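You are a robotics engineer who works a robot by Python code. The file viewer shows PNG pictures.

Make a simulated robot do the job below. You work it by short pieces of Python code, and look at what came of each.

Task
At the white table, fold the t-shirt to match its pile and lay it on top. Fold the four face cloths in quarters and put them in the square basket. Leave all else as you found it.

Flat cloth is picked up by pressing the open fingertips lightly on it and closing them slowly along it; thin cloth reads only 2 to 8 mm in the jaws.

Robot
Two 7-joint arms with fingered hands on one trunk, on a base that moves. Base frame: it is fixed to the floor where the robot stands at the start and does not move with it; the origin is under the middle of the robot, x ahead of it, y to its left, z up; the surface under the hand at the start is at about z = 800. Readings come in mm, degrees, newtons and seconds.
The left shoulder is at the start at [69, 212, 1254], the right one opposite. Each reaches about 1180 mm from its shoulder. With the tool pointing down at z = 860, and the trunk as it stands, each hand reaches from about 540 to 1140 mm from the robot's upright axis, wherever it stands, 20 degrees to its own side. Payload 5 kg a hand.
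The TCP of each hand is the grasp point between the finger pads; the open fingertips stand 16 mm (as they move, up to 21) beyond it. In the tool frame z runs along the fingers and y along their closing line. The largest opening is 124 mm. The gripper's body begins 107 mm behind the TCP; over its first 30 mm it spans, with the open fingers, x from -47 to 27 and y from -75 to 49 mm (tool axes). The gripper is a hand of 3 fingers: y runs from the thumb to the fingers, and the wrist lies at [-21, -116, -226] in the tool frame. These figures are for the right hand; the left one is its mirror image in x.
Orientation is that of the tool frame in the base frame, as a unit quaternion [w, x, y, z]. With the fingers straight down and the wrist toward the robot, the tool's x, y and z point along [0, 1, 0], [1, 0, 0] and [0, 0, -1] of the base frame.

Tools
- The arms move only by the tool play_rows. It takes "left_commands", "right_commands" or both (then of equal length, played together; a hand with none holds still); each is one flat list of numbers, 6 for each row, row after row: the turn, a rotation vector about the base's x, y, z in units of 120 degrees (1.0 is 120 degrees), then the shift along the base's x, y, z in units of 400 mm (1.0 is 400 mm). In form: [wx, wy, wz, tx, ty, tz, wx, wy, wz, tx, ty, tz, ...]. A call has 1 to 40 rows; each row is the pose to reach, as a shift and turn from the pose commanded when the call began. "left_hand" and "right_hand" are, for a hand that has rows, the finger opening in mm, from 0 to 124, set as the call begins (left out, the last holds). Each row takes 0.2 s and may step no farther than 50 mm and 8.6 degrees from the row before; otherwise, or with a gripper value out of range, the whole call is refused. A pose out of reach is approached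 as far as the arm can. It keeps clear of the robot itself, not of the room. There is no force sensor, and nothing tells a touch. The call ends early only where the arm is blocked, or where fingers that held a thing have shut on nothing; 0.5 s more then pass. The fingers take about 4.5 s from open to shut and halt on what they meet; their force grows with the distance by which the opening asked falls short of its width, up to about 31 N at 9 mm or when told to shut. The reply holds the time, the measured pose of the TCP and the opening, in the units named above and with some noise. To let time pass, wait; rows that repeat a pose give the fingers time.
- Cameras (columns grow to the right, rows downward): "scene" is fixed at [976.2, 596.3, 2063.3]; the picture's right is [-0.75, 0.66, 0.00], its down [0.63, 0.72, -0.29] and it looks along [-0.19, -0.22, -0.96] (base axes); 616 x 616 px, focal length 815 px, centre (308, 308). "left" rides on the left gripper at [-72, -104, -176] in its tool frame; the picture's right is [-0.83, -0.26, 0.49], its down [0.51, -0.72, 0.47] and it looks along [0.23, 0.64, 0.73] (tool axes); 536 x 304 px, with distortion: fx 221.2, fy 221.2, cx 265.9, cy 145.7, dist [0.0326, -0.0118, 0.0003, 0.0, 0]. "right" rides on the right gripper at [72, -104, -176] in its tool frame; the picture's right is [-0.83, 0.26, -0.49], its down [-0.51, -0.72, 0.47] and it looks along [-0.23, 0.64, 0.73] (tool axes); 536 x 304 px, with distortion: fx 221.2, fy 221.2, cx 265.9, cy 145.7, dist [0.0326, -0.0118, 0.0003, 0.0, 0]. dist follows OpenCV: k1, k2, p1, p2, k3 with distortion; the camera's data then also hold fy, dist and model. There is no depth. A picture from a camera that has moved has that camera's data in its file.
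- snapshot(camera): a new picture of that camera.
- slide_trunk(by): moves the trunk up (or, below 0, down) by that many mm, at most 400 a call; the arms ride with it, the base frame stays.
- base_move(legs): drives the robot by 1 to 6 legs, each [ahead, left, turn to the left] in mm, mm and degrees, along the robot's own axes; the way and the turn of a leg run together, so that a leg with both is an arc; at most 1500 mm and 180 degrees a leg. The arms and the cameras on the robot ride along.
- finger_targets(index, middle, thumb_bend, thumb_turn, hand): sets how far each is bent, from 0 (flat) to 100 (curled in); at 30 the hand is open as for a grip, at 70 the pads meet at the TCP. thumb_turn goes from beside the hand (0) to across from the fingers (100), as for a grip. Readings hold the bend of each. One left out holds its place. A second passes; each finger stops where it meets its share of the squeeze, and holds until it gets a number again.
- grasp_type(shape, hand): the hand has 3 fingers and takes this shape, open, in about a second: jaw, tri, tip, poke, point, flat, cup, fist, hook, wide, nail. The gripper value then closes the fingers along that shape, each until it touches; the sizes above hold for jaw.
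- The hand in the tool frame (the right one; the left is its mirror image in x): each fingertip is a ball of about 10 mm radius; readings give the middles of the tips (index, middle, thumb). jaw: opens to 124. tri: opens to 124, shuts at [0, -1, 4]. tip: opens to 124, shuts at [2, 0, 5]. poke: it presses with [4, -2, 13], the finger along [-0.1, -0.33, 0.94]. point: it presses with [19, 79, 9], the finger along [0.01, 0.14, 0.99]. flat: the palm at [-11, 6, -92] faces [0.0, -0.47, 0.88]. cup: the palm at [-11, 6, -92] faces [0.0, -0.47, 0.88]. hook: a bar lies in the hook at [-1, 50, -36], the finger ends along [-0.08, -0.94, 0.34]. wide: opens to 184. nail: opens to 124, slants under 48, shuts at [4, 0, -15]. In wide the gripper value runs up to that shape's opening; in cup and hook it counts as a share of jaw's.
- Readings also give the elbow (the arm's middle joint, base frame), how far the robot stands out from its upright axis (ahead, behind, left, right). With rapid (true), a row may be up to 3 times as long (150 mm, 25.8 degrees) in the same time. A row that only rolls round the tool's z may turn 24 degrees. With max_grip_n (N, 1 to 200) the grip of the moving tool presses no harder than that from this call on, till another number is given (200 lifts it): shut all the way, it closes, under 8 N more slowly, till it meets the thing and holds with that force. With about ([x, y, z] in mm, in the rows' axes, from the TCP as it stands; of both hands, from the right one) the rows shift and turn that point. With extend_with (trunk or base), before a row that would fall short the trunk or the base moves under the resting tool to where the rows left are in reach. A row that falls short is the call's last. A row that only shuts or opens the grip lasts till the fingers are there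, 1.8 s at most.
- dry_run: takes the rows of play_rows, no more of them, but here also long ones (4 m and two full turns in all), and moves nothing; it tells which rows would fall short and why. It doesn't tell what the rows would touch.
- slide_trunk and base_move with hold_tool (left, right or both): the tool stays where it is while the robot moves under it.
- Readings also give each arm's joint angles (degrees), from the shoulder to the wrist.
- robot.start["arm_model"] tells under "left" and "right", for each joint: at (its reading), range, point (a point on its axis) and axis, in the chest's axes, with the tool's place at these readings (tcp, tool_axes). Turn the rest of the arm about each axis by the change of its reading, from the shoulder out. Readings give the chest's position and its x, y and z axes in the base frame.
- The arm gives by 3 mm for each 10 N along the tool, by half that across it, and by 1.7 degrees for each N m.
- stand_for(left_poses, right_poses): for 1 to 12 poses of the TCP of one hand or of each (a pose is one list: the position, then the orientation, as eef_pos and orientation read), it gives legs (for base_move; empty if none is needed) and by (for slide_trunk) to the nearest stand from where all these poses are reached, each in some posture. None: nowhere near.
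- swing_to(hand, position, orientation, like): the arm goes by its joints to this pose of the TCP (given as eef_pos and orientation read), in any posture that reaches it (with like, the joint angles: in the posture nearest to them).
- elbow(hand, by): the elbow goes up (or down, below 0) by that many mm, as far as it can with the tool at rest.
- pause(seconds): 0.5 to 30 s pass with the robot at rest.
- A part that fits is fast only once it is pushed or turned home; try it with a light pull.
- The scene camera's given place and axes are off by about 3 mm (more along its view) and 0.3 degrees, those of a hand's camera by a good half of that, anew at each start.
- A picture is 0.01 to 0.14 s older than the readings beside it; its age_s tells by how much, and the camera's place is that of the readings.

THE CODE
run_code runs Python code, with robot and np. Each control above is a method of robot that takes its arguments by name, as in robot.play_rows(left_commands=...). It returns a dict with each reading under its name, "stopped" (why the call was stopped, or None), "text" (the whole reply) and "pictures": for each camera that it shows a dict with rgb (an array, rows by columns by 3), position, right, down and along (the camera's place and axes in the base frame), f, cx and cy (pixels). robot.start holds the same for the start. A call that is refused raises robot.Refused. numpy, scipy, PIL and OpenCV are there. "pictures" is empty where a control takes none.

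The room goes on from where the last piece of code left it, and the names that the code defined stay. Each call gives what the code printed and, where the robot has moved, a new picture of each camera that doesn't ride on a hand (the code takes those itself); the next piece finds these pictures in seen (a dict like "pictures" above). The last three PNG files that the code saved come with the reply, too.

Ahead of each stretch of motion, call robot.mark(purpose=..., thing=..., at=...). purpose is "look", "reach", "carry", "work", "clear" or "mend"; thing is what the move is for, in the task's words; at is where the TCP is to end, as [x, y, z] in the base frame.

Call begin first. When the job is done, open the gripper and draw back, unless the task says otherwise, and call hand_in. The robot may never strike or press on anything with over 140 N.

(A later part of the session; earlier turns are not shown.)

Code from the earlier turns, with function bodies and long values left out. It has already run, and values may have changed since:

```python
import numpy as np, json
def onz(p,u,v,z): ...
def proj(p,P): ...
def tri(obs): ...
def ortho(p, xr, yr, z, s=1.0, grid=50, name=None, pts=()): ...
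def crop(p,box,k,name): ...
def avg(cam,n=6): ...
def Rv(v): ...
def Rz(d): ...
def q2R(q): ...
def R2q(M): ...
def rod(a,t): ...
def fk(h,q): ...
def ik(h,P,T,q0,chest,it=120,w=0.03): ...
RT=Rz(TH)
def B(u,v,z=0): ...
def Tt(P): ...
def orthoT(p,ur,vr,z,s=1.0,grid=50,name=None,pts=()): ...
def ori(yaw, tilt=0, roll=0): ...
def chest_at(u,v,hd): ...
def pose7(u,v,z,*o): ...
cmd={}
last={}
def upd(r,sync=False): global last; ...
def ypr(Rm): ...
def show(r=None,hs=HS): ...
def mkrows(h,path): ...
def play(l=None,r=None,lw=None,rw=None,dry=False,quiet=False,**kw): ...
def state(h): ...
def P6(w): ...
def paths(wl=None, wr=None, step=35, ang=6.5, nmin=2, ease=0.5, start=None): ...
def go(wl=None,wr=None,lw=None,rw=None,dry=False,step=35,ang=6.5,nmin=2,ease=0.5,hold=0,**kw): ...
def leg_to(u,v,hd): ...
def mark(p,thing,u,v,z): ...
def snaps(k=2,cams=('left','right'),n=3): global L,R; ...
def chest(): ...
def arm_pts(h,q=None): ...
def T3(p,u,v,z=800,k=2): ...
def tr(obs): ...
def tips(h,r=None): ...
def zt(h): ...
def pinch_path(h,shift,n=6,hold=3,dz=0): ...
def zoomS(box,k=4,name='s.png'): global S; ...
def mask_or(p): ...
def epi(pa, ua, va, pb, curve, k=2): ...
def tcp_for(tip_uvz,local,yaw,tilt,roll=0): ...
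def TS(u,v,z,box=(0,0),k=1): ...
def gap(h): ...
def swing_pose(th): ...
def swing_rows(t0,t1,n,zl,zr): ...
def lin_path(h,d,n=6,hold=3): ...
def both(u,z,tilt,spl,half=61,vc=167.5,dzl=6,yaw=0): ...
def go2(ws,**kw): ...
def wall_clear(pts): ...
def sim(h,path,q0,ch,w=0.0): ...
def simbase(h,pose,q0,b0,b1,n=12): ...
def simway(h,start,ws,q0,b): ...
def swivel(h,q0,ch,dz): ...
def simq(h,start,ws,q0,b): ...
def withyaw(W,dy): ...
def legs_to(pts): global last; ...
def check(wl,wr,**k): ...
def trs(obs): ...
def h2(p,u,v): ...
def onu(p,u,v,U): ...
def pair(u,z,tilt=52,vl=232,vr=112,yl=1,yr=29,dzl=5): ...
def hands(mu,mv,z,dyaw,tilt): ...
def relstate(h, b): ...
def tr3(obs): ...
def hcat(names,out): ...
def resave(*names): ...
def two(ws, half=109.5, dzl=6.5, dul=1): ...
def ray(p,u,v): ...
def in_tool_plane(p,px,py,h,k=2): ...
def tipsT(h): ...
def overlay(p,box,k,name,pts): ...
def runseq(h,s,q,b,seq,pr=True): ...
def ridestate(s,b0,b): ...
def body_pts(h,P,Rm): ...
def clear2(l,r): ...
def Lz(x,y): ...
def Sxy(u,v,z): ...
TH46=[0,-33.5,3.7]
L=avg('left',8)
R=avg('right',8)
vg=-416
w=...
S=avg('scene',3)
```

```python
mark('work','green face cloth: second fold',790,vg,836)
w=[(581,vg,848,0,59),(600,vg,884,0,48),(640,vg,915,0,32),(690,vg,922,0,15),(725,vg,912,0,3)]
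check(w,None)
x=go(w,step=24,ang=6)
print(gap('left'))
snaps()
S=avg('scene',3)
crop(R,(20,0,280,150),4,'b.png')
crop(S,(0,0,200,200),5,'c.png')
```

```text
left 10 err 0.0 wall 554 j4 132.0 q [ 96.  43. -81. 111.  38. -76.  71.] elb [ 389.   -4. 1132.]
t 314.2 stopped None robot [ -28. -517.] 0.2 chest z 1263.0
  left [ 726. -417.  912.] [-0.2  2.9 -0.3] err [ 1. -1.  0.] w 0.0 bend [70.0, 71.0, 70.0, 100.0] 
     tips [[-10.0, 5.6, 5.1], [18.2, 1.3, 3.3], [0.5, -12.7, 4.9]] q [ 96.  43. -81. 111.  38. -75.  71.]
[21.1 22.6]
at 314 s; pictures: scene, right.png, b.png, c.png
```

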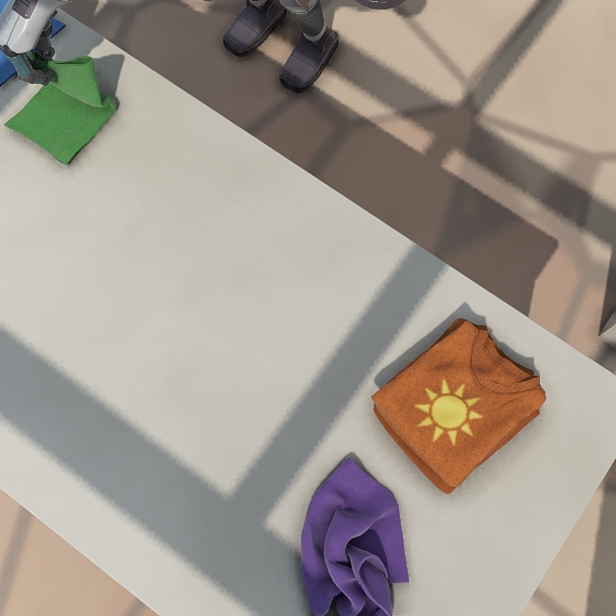

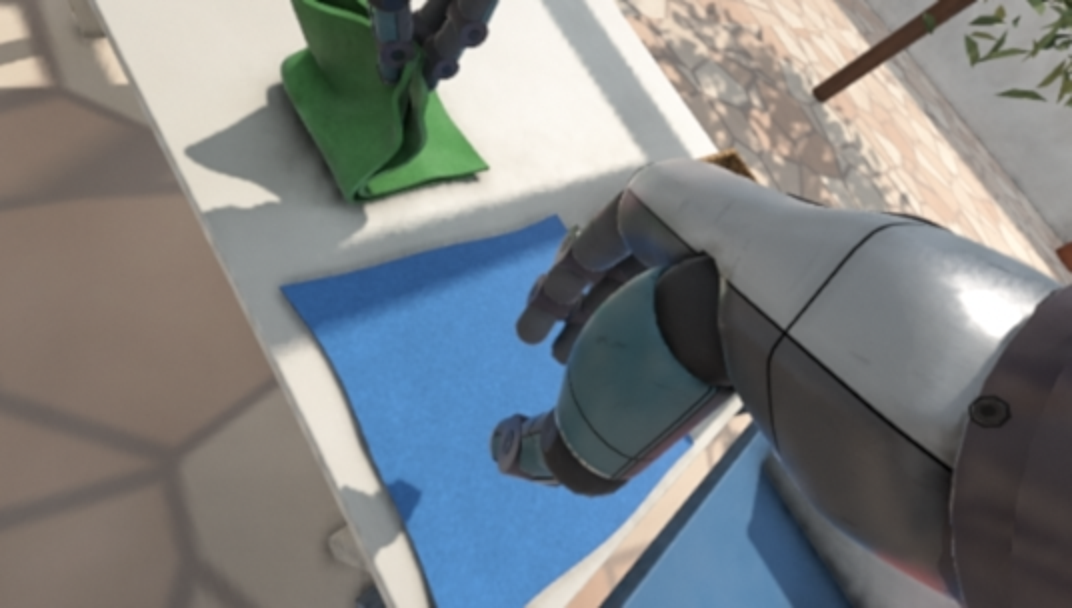

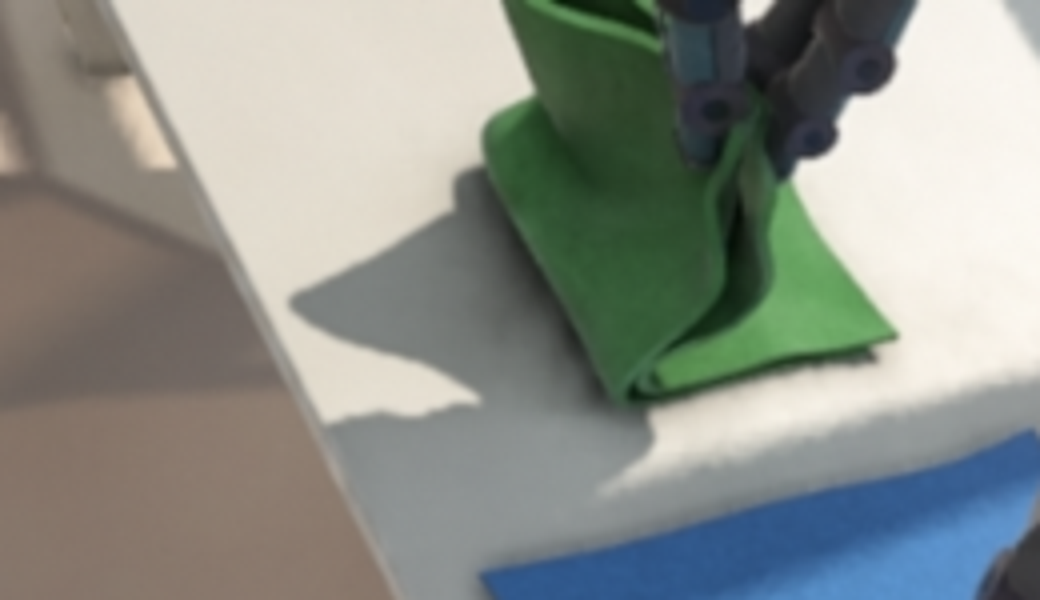

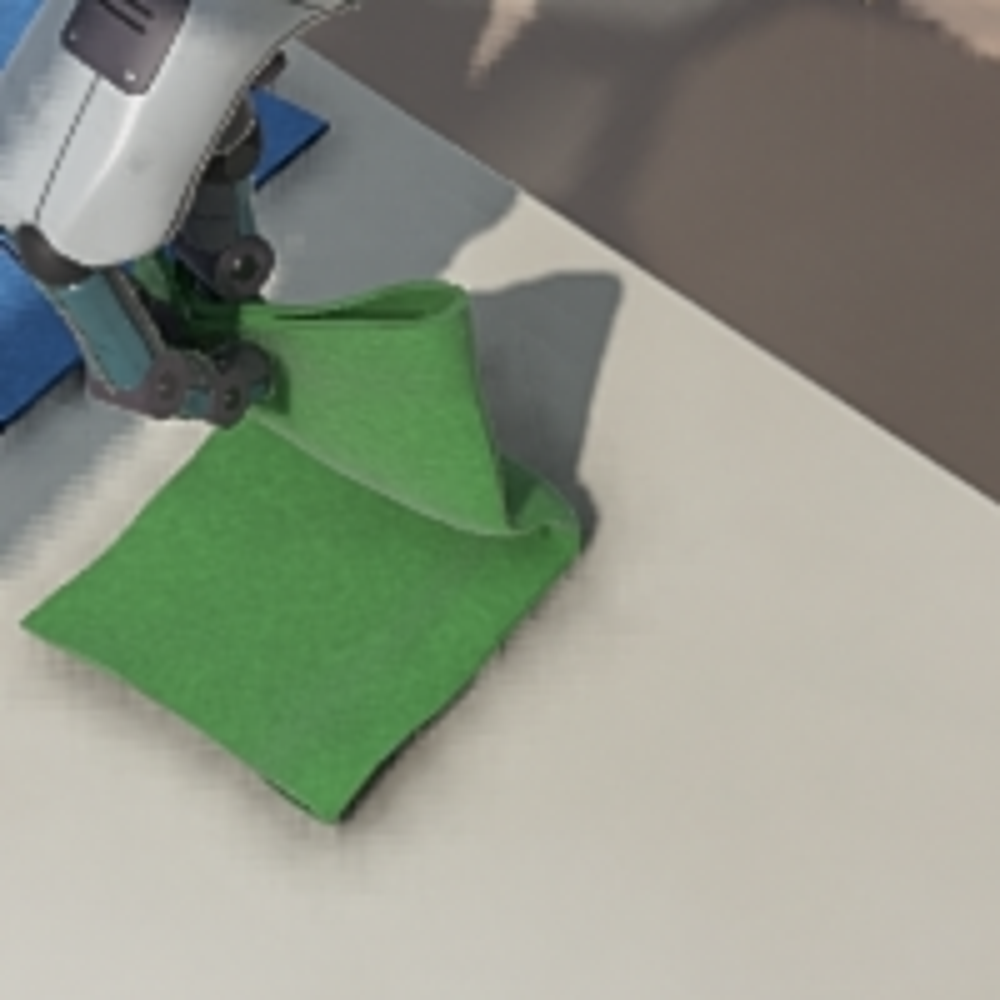

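```python
orthoT(R,(560,900),(-540,-260),808,2.5,50,'c1.png')
orthoT(S,(560,900),(-540,-260),806,2.5,50,'c2.png')
hcat(['c1.png','c2.png'],'c.png')
crop(L,(150,60,400,304),4,'a.png')
```

```text
at 314 s; pictures: c2.png, c.png, a.png
```

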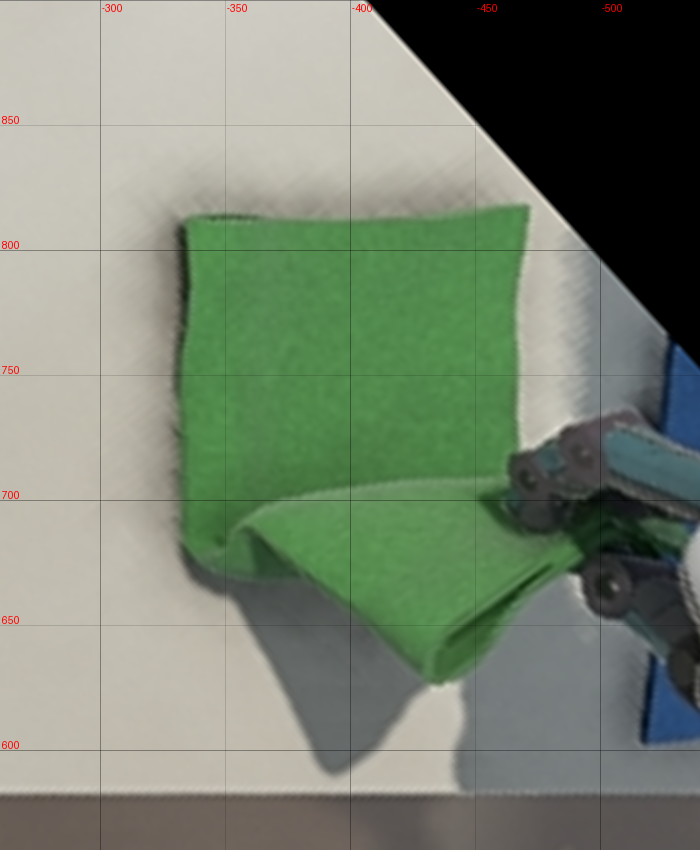

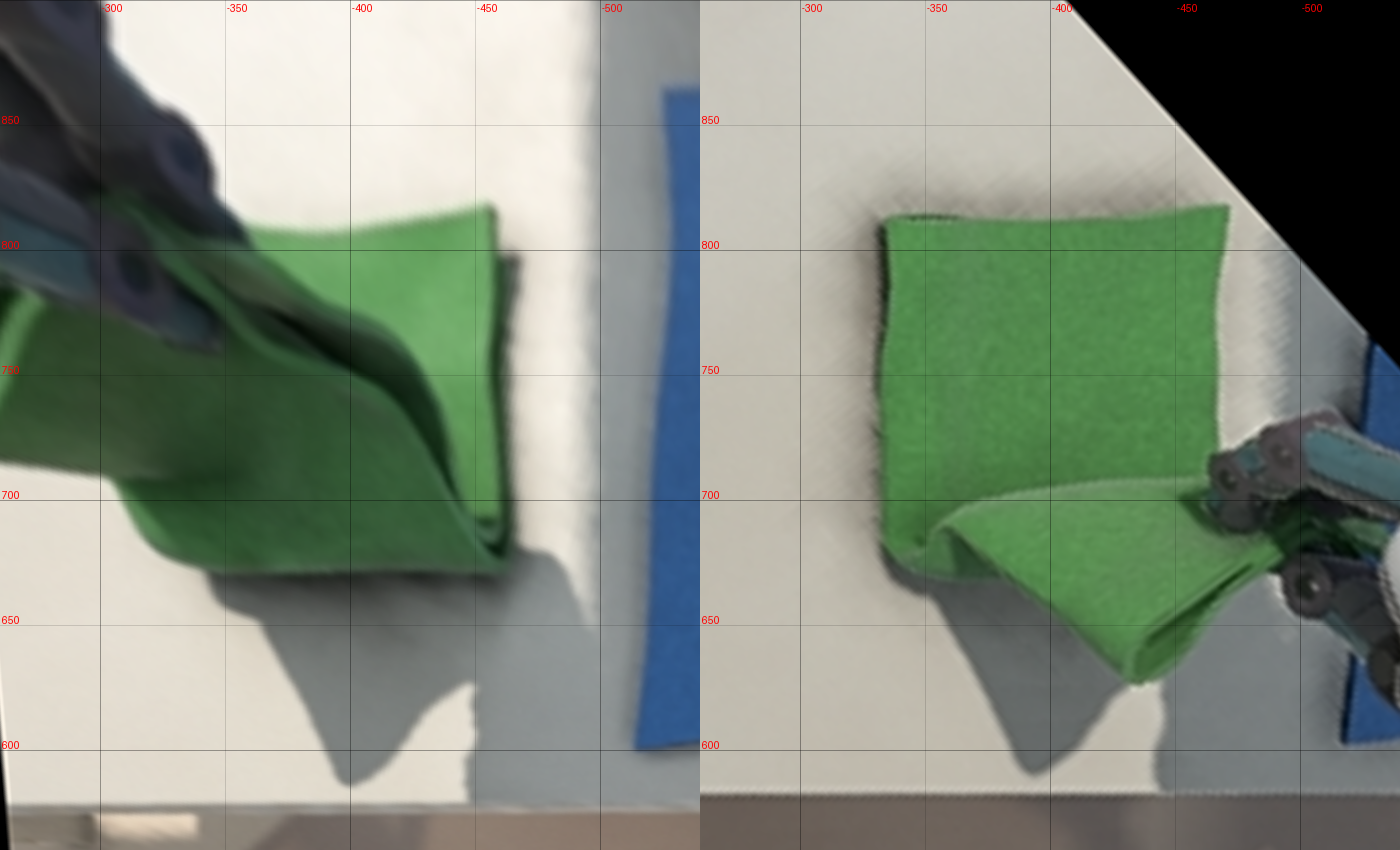

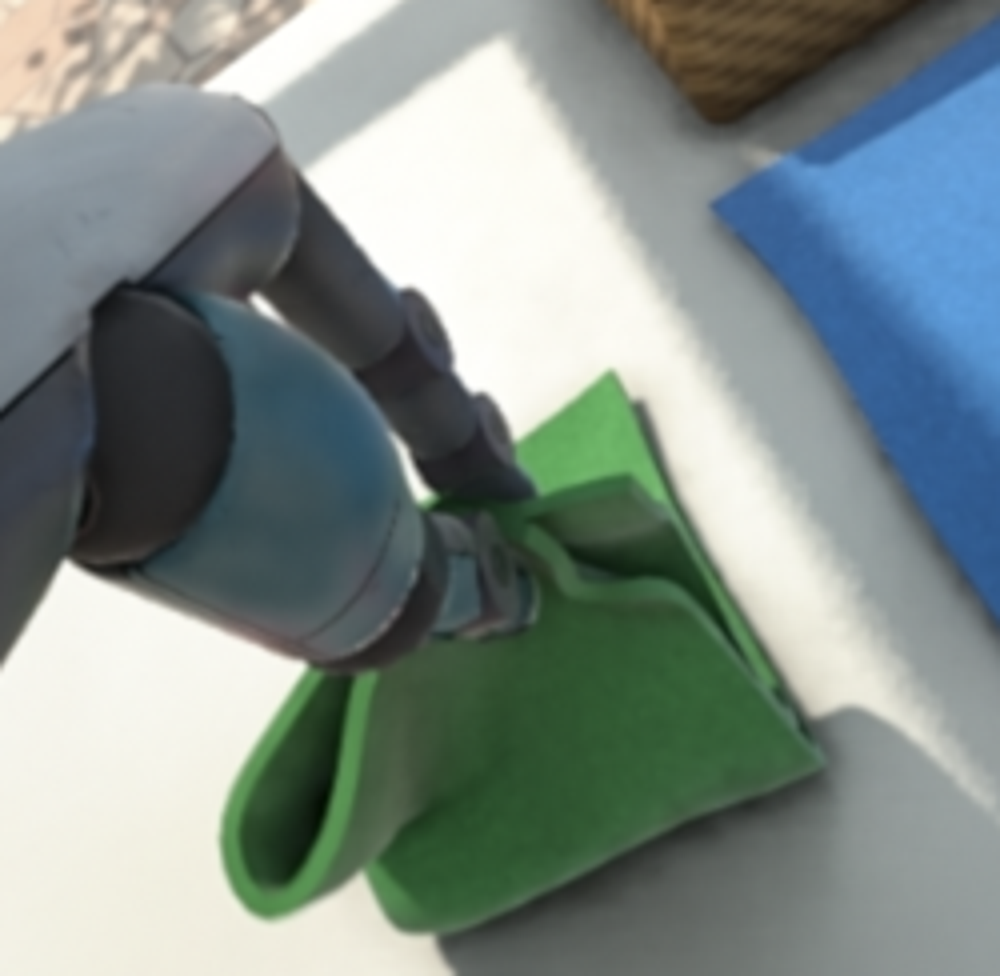

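```python
w=[(755,vg,897,-6,-9),(780,vg,872,-11,-20),(792,vg,852,-13,-28)]
check(w,None)
d=go(w,None,dry=True,step=20,ang=6)
if 'every row is in reach' in d['text']:
    x=go(w,step=20,ang=6)
    print(gap('left'))
    snaps()
    S=avg('scene',3)
    orthoT(R,(600,900),(-540,-260),815,2.5,50,'c1.png')
    orthoT(S,(600,900),(-540,-260),815,2.5,50,'c2.png')
    hcat(['c1.png','c2.png'],'c.png')
    crop(R,(80,0,280,130),5,'b.png')
    crop(L,(150,60,400,304),4,'a.png')
```

```text
left 6 err 0.0 wall 621 j4 108.0 q [101.  28. -82.  73.  72. -79.  32.] elb [ 462. -112. 1142.]
every row is in reach
left fingertips at the last pose, as now bent (base frame): [[867.0, -245.0, 845.0], [863.0, -217.0, 848.0], [850.0, -235.0, 854.0]]
t 316.0 stopped None robot [ -28. -517.] 0.2 chest z 1263.7
  left [ 793.2 -416.9  851.7] [-13.1 -28.4  -0.2] err [ 1.2 -0.9 -0.3] w 0.0 bend [70.0, 72.0, 70.0, 100.0] 
     tips [[-10.0, 5.6, 5.1], [18.2, 1.3, 3.3], [0.5, -12.7, 4.9]] q [100.  28. -82.  72.  72. -79.  32.]
[21.1 22.6]
at 316 s; pictures: scene, c.png, b.png, a.png
```

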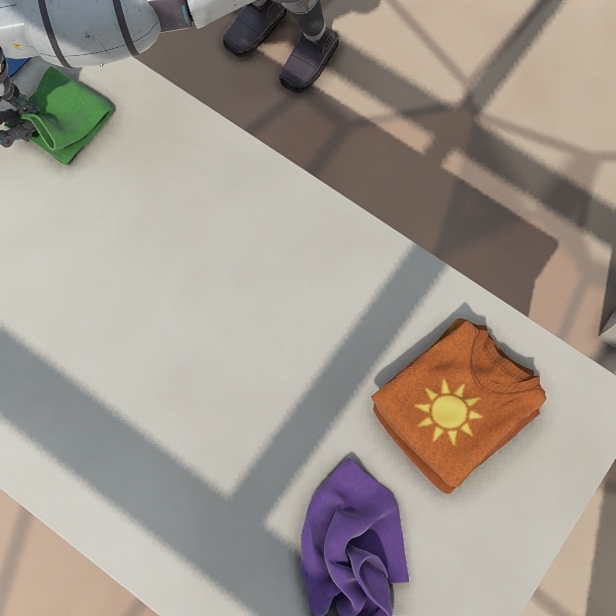

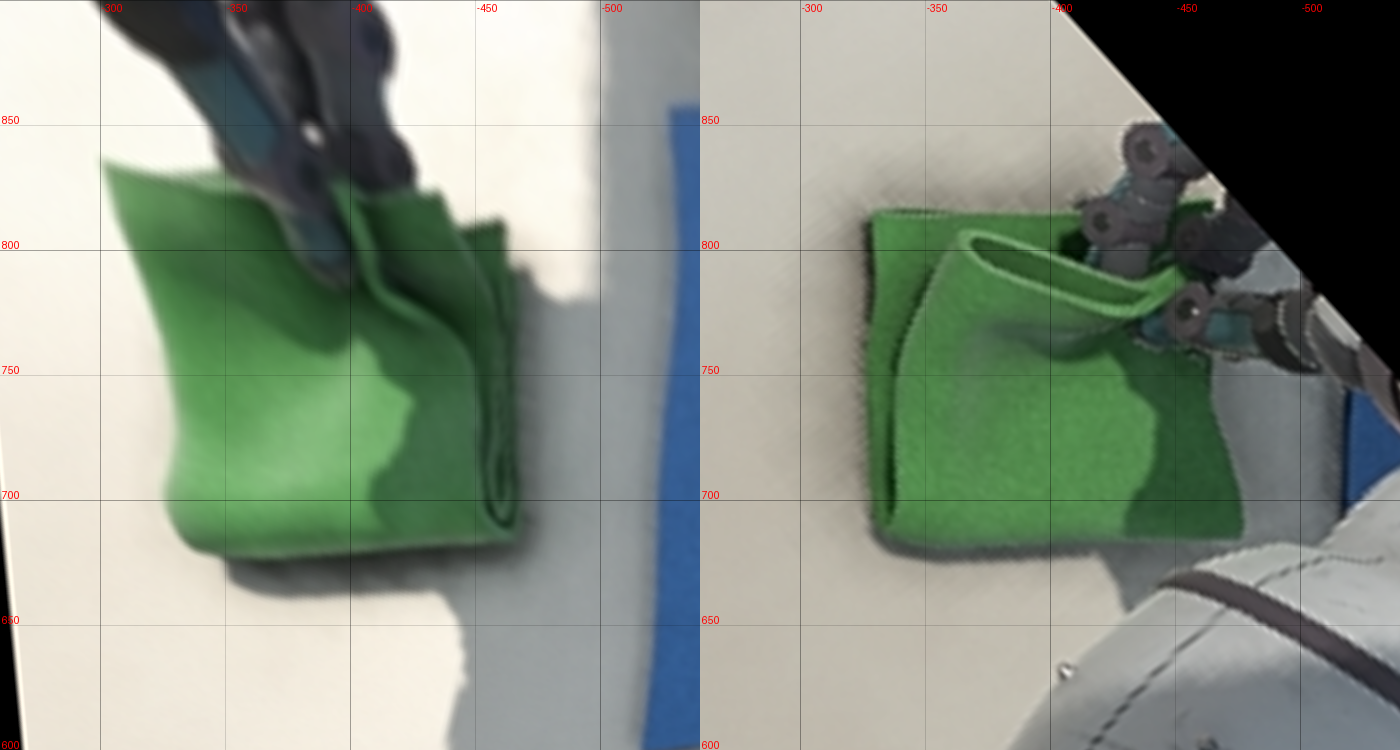

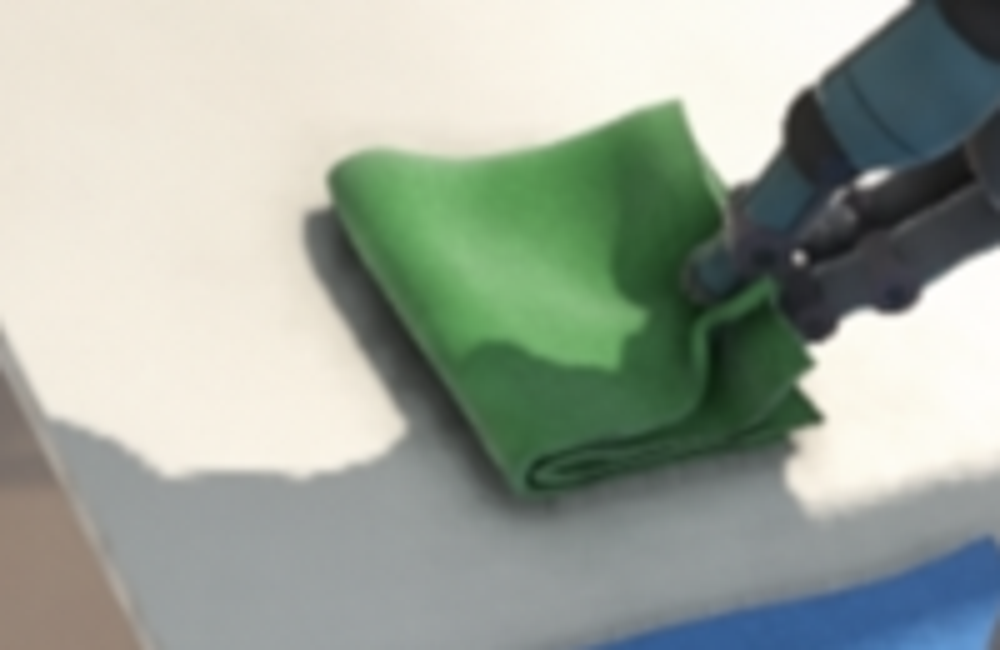

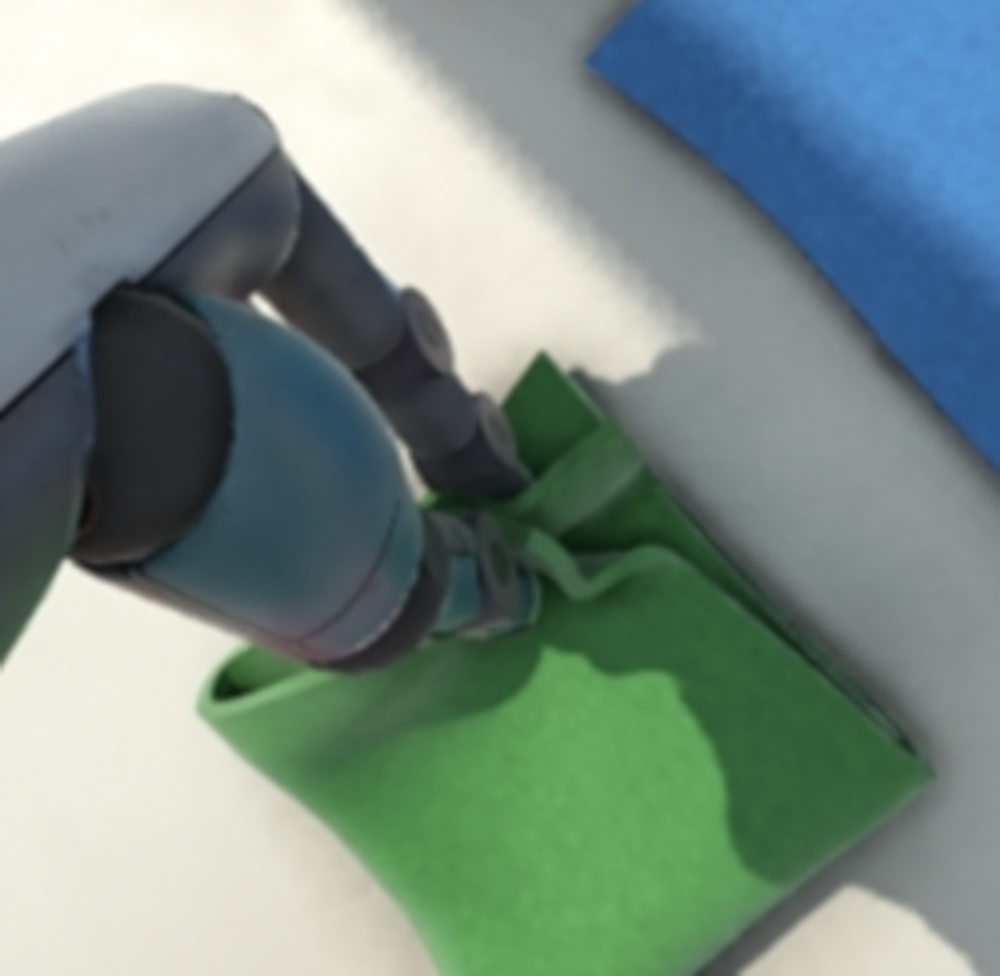

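```python
x=go([(799,vg,842,-13,-32)],step=8,ang=4,quiet=True)
mark('clear','green face cloth',815,vg,860)
x=play(lin_path('left',[8,0,5],4,2),lw=34)
snaps()
S=avg('scene',3)
orthoT(R,(600,900),(-540,-260),815,2.5,50,'c1.png')
orthoT(S,(600,900),(-540,-260),815,2.5,50,'c2.png')
hcat(['c1.png','c2.png'],'c.png')
crop(R,(80,0,280,130),5,'b.png')
crop(L,(150,60,400,304),4,'a.png')
```

```text
t 318.4 stopped None robot [ -28. -517.] 0.2 chest z 1263.7
  left [ 808.1 -416.4  846.6] [-13.1 -32.   -0.2] err [ 1.1 -0.4 -0.4] w 34.9 bend [59.0, 59.0, 58.0, 100.0] 
     tips [[-9.3, 26.9, 5.3], [15.0, 26.4, 5.3], [0.4, -28.7, 3.5]] q [100.  24. -81.  65.  74. -82.  27.]
at 319 s; pictures: scene, c.png, b.png, a.png
```

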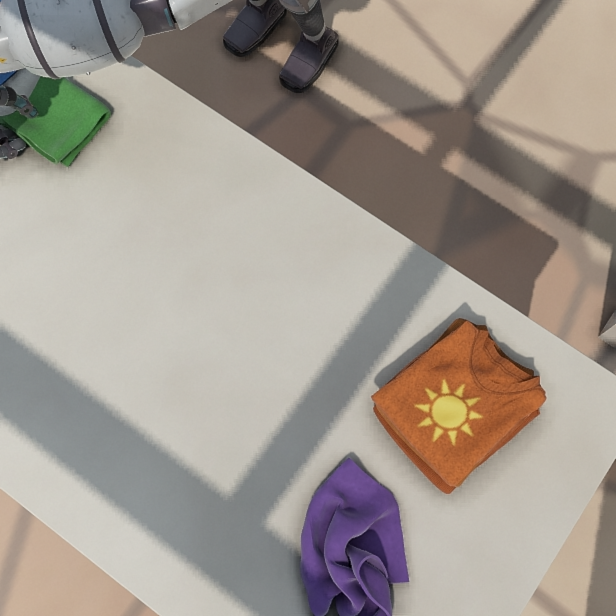

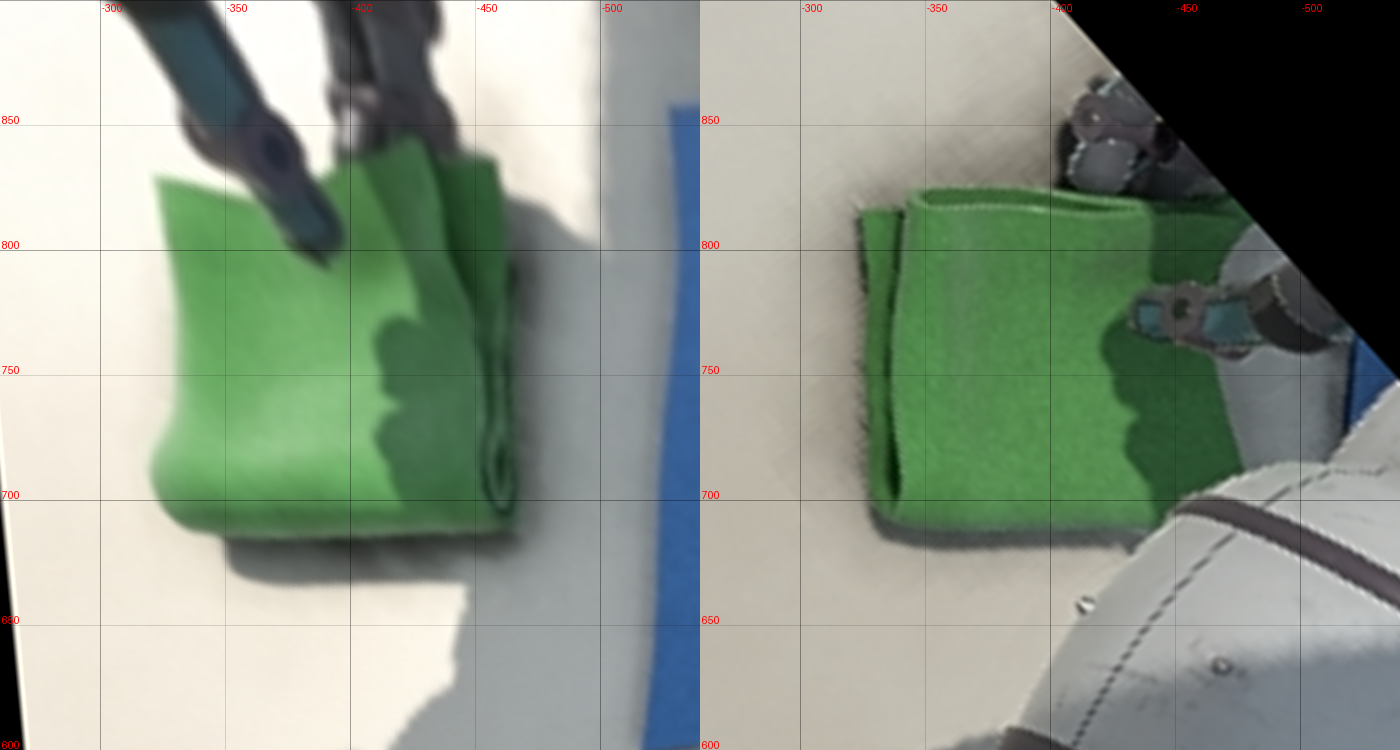

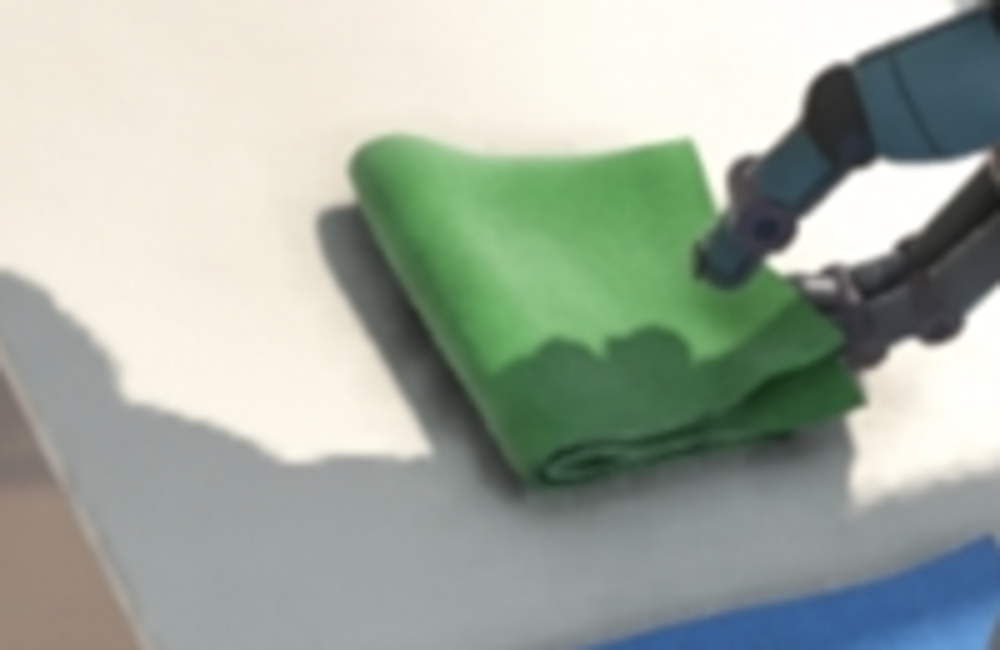

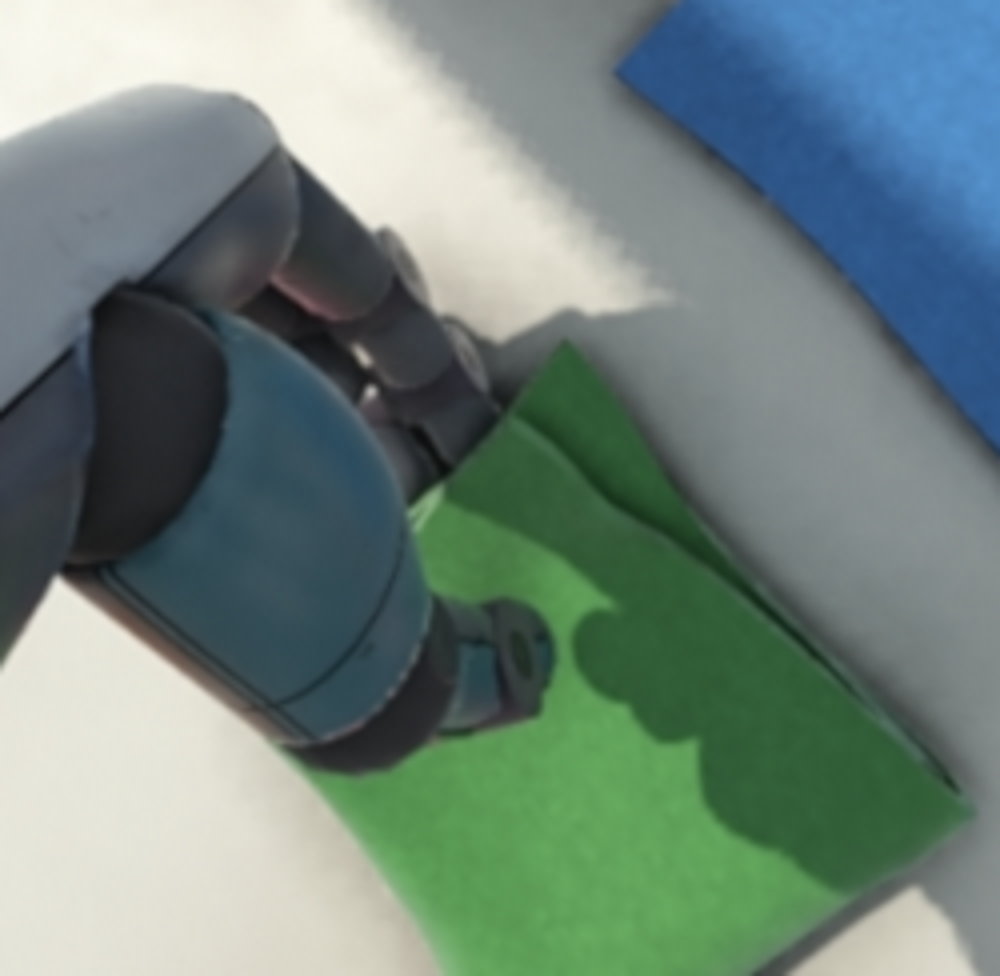

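```python
print(tipsT('left').round(1))
b=(-28,-517,0.2)
TH56=[0,-38.5,3.7]
wait=tcp_for((492,-398,778),TH56,0,56); print(np.round(wait,1))
wl=[(832,vg,849,-13,-31),(838,-405,880,-10,-24),(760,-330,930,-2,0),(620,-330,915,0,30),(520,-380,860,0,50),wait]
for y0 in (90,100,105):
    wr=[(656,-655,941,35,-5),(660,-650,942,38,-5),(680,-625,945,48,-4),(730,-530,935,70,-2),(775,-420,895,y0-6,0),(783,-378,868,y0,1)]
    check(wl,wr); l,r=paths(wl,wr); print('clear',clear2(l,r),len(l))
    runseq('right',np.r_[wr[-1],0],np.array(simq('right',state('right'),wr,last['right_joint angles'],b)[0]),b,[[(783,-378,822,y0,1)],[(745,-400,822,y0-45,1),(690,-425,822,y0-85,1),(638,-435,822,y0-90,1)]])
```

```text
[[ 825.5 -430.   827.9]
 [ 830.6 -406.2  828.1]
 [ 782.7 -410.1  858.8]]
[ 510.5 -398.   812.     0.    56.     0. ]
left 16 err 0.0 wall 482 j4 139.0 q [ 61.  51. -98. 127. -64. -88. 104.] elb [221.  42. 981.]
right 16 err 0.0 wall 1258 j4 115.0 q [107.  14. -96.  64. 115. -52. -52.] elb [ 505. -813. 1177.]
cams 239
clear 136 16
   right [783, -378, 822, 90, 1] [104.0, 14.0, -97.0, 63.0, 115.0, -50.0, -54.0] {'err': 0.0, 'j4': 64, 'j6': (-50, -49), 'j2': 14} [506.0, -807.0, 1153.0]
   right [638, -435, 822, 0, 1] [112.0, 21.0, -112.0, 111.0, 38.0, -75.0, 105.0] {'err': 0.0, 'j4': 110, 'j6': (-75, -24), 'j2': 15} [500.0, -868.0, 1209.0]
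left 16 err 0.0 wall 482 j4 139.0 q [ 61.  51. -98. 127. -64. -88. 104.] elb [221.  42. 981.]
right 16 err 0.0 wall 1263 j4 115.0 q [106.  12. -94.  59. 119. -60. -64.] elb [ 507. -791. 1170.]
cams 237
clear 136 16
   right [783, -378, 822, 100, 1] [103.0, 11.0, -95.0, 57.0, 119.0, -57.0, -67.0] {'err': 0.0, 'j4': 59, 'j6': (-58, -57), 'j2': 11} [508.0, -785.0, 1146.0]
   right [638, -435, 822, 10, 1] [113.0, 24.0, -113.0, 111.0, 37.0, -68.0, 97.0] {'err': 0.0, 'j4': 111, 'j6': (-67, -23), 'j2': 12} [495.0, -885.0, 1215.0]
left 17 err 0.0 wall 482 j4 139.0 q [ 61.  51. -98. 127. -64. -88. 104.] elb [221.  42. 981.]
right 17 err 0.0 wall 1264 j4 115.0 q [106.  10. -93.  55. 120. -64. -70.] elb [ 508. -778. 1168.]
cams 237
clear 136 17
   right [783, -378, 822, 105, 1] [103.0, 10.0, -94.0, 54.0, 120.0, -62.0, -73.0] {'err': 0.0, 'j4': 55, 'j6': (-62, -61), 'j2': 9} [509.0, -772.0, 1145.0]
   right [638, -435, 822, 15, 1] [113.0, 25.0, -114.0, 111.0, 36.0, -64.0, 93.0] {'err': 0.0, 'j4': 111, 'j6': (-63, -22), 'j2': 11} [492.0, -893.0, 1218.0]
at 319 s; pictures: none, as the robot has not moved
```

```python
show()
print(state('left').round(1),state('right').round(1))
if abs(state('left')[0]-807)<3:
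    y0=100
    wl=[(832,vg,849,-13,-31),(838,-405,880,-10,-24),(760,-330,930,-2,0),(620,-330,915,0,30),(520,-380,860,0,50),wait]
    wr=[(656,-655,941,35,-5),(660,-650,942,38,-5),(680,-625,945,48,-4),(730,-530,935,70,-2),(775,-420,895,y0-6,0),(783,-378,868,y0,1)]
    d=go(wl,wr,dry=True)
    if 'every row is in reach' in d['text']:
        mark('reach','green face cloth: folded slab',783,-378,868)
        x=go(wl,wr,lw=56,rw=32)
        snaps()
        S=avg('scene',3)
        orthoT(R,(600,900),(-540,-260),818,2.5,50,'c1.png')
        orthoT(S,(600,900),(-540,-260),818,2.5,50,'c2.png')
        hcat(['c1.png','c2.png'],'c.png')
```

```text
t 318.4 stopped None robot [ -28. -517.] 0.2 chest z 1263.7
  left [ 808.1 -416.4  846.6] [-13.1 -32.   -0.2] err [ 1.1 -0.4 -0.4] w 34.9 bend [59.0, 59.0, 58.0, 100.0] 
     tips [[-9.3, 26.9, 5.3], [15.0, 26.4, 5.3], [0.4, -28.7, 3.5]] q [100.  24. -81.  65.  74. -82.  27.]
  right [ 655.8 -655.7  940.2] [35. -5.  0.] err [ 0.8 -0.7  0.2] w 40.2 bend [57.0, 57.0, 58.0, 100.0] 
     tips [[8.3, 29.6, 5.1], [-14.9, 30.0, 5.3], [0.1, -30.5, 2.6]] q [ 125.   52. -112.  115.   70.  -47.   36.]
[ 807. -416.  847.  -13.  -32.    0.] [ 655. -655.  940.   35.   -5.    0.]
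every row is in reach
left fingertips at the last pose, as now bent (base frame): [[606.0, -283.0, 832.0], [601.0, -260.0, 832.0], [573.0, -281.0, 787.0]]
right fingertips at the last pose, as now bent (base frame): [[828.0, -175.0, 863.0], [850.0, -166.0, 863.0], [859.0, -229.0, 864.0]]
t 322.2 stopped None robot [ -28. -517.] 0.2 chest z 1263.3
  left [ 511.  -399.4  812.1] [ 0.3 56.2 -0.5] err [ 0.5 -1.4  0.1] w 54.6 bend [52.0, 52.0, 53.0, 100.0] 
     tips [[-8.6, 37.4, 4.8], [14.5, 37.3, 5.2], [-0.2, -38.6, 2.3]] q [ 60.  51. -97. 127. -64. -88. 104.]
  right [ 783.2 -378.6  867.6] [100.    0.7   0.1] err [ 0.2 -0.6 -0.4] w 31.1 bend [59.0, 60.0, 60.0, 100.0] 
     tips [[9.0, 26.0, 5.6], [-15.7, 25.1, 5.0], [-0.5, -26.6, 3.7]] q [106.  12. -93.  59. 118. -60. -64.]
at 322 s; pictures: scene, c1.png, c2.png, c.png
```

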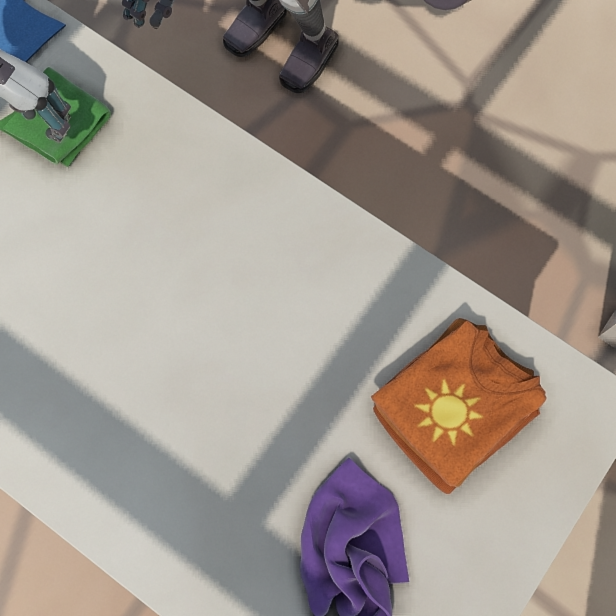

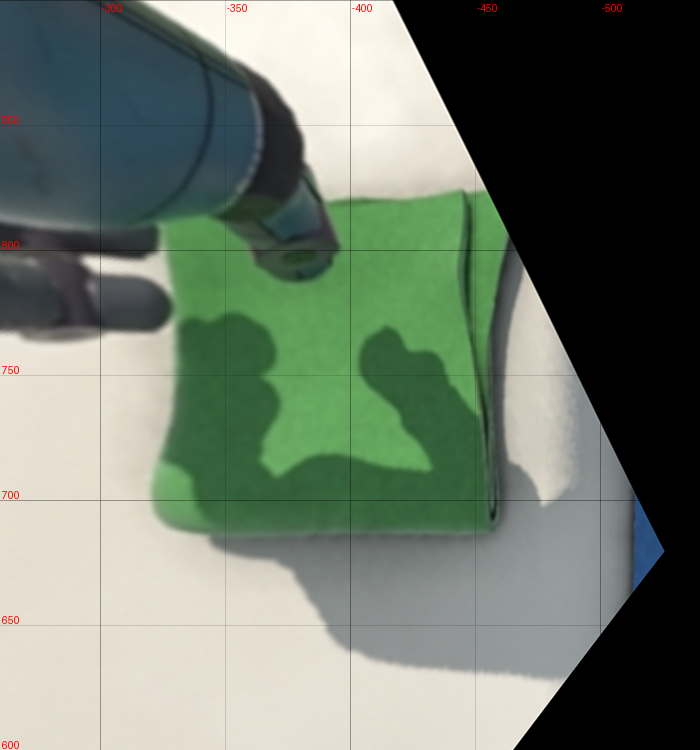

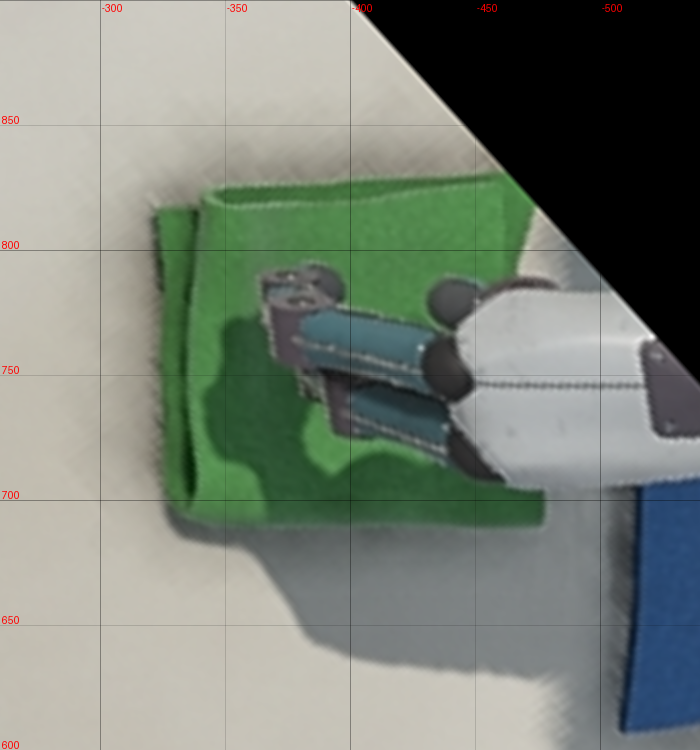

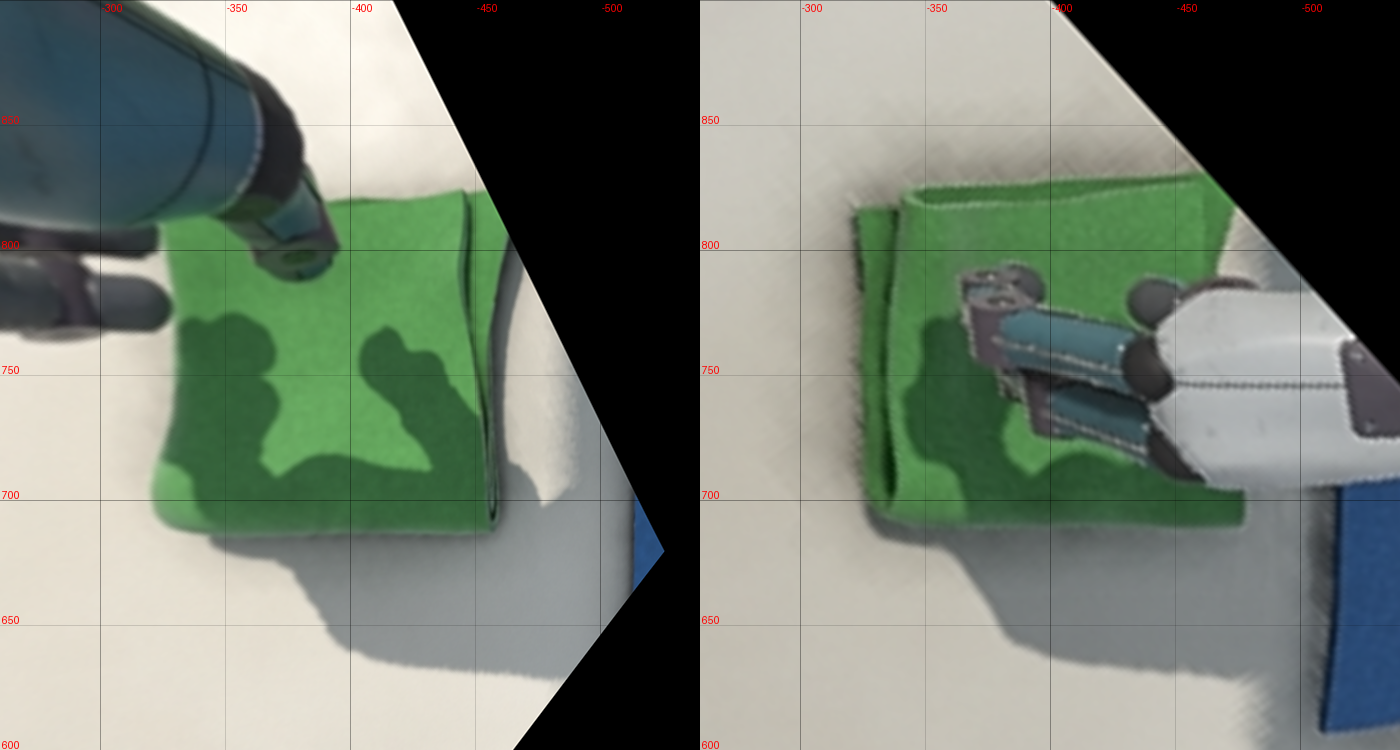

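```python
mark('work','green face cloth: turn and slide to the table edge',622,-437,823)
x=go(None,[(787,-382,840,100,1),(787,-382,823,100,1)],step=12,hold=1)
print(zt('right'))
snaps(cams=('right',))
wr=[(760,-395,823,70,1),(715,-415,823,36,1),(668,-432,823,13,1),(645,-437,823,10,1)]
check(None,wr); l,r=paths(None,wr,step=18,ang=6); print(clear2([cmd['left']],r),len(r))
d=go(None,wr,step=18,ang=6,dry=True)
```

```text
t 323.7 stopped None robot [ -28. -517.] 0.2 chest z 1262.9
  right [ 787.9 -382.6  825.3] [99.9  0.9 -0.1] err [ 0.9 -0.6  2.3] w 31.2 bend [60.0, 60.0, 60.0, 100.0] 
     tips [[8.0, 25.1, 5.8], [-15.7, 25.1, 5.0], [-0.5, -26.6, 3.7]] q [103.  10. -93.  55. 118. -59. -68.]
[819.9, 820.7, 821.2]
right 15 err 0.0 wall 1139 j4 109.0 q [ 111.   24. -111.  109.   37.  -68.   94.] elb [ 488. -891. 1204.]
69 16
every row is in reach
right fingertips at the last pose, as now bent (base frame): [[745.0, -271.0, 818.0], [755.0, -293.0, 818.0], [700.0, -298.0, 818.0]]
at 324 s; pictures: scene, right.png
```

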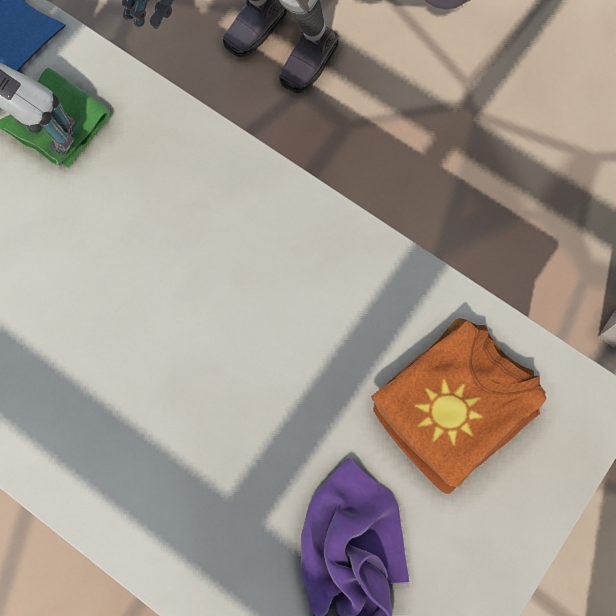

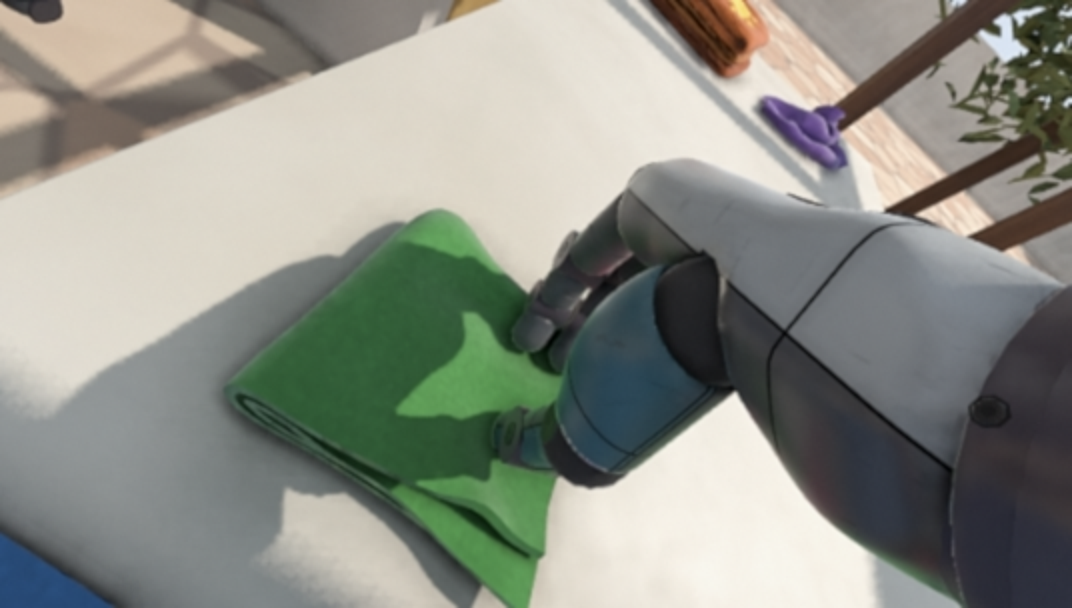

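```python
print(state('right').round(1))
if abs(state('right')[3]-100)<1:
    wr=[(760,-395,823,70,1),(715,-415,823,36,1),(668,-432,823,13,1),(645,-437,823,10,1)]
    x=go(None,wr,step=18,ang=6)
snaps()
S=avg('scene',3)
orthoT(R,(500,780),(-540,-260),815,2.5,50,'c1.png')
orthoT(S,(500,780),(-540,-260),815,2.5,50,'c2.png')
hcat(['c1.png','c2.png'],'c.png')
```

```text
[ 787. -382.  823.  100.    1.    0.]
t 327.4 stopped None robot [ -28. -517.] 0.2 chest z 1264.2
  right [ 647.2 -436.9  825.5] [10.2  1.7 -0. ] err [2.2 0.1 2.5] w 23.2 bend [62.0, 62.0, 63.0, 100.0] 
     tips [[8.1, 21.8, 4.8], [-15.0, 22.3, 5.0], [-0.1, -19.8, 3.8]] q [ 110.   24. -110.  110.   36.  -68.   93.]
at 327 s; pictures: scene, c1.png, c2.png, c.png
```

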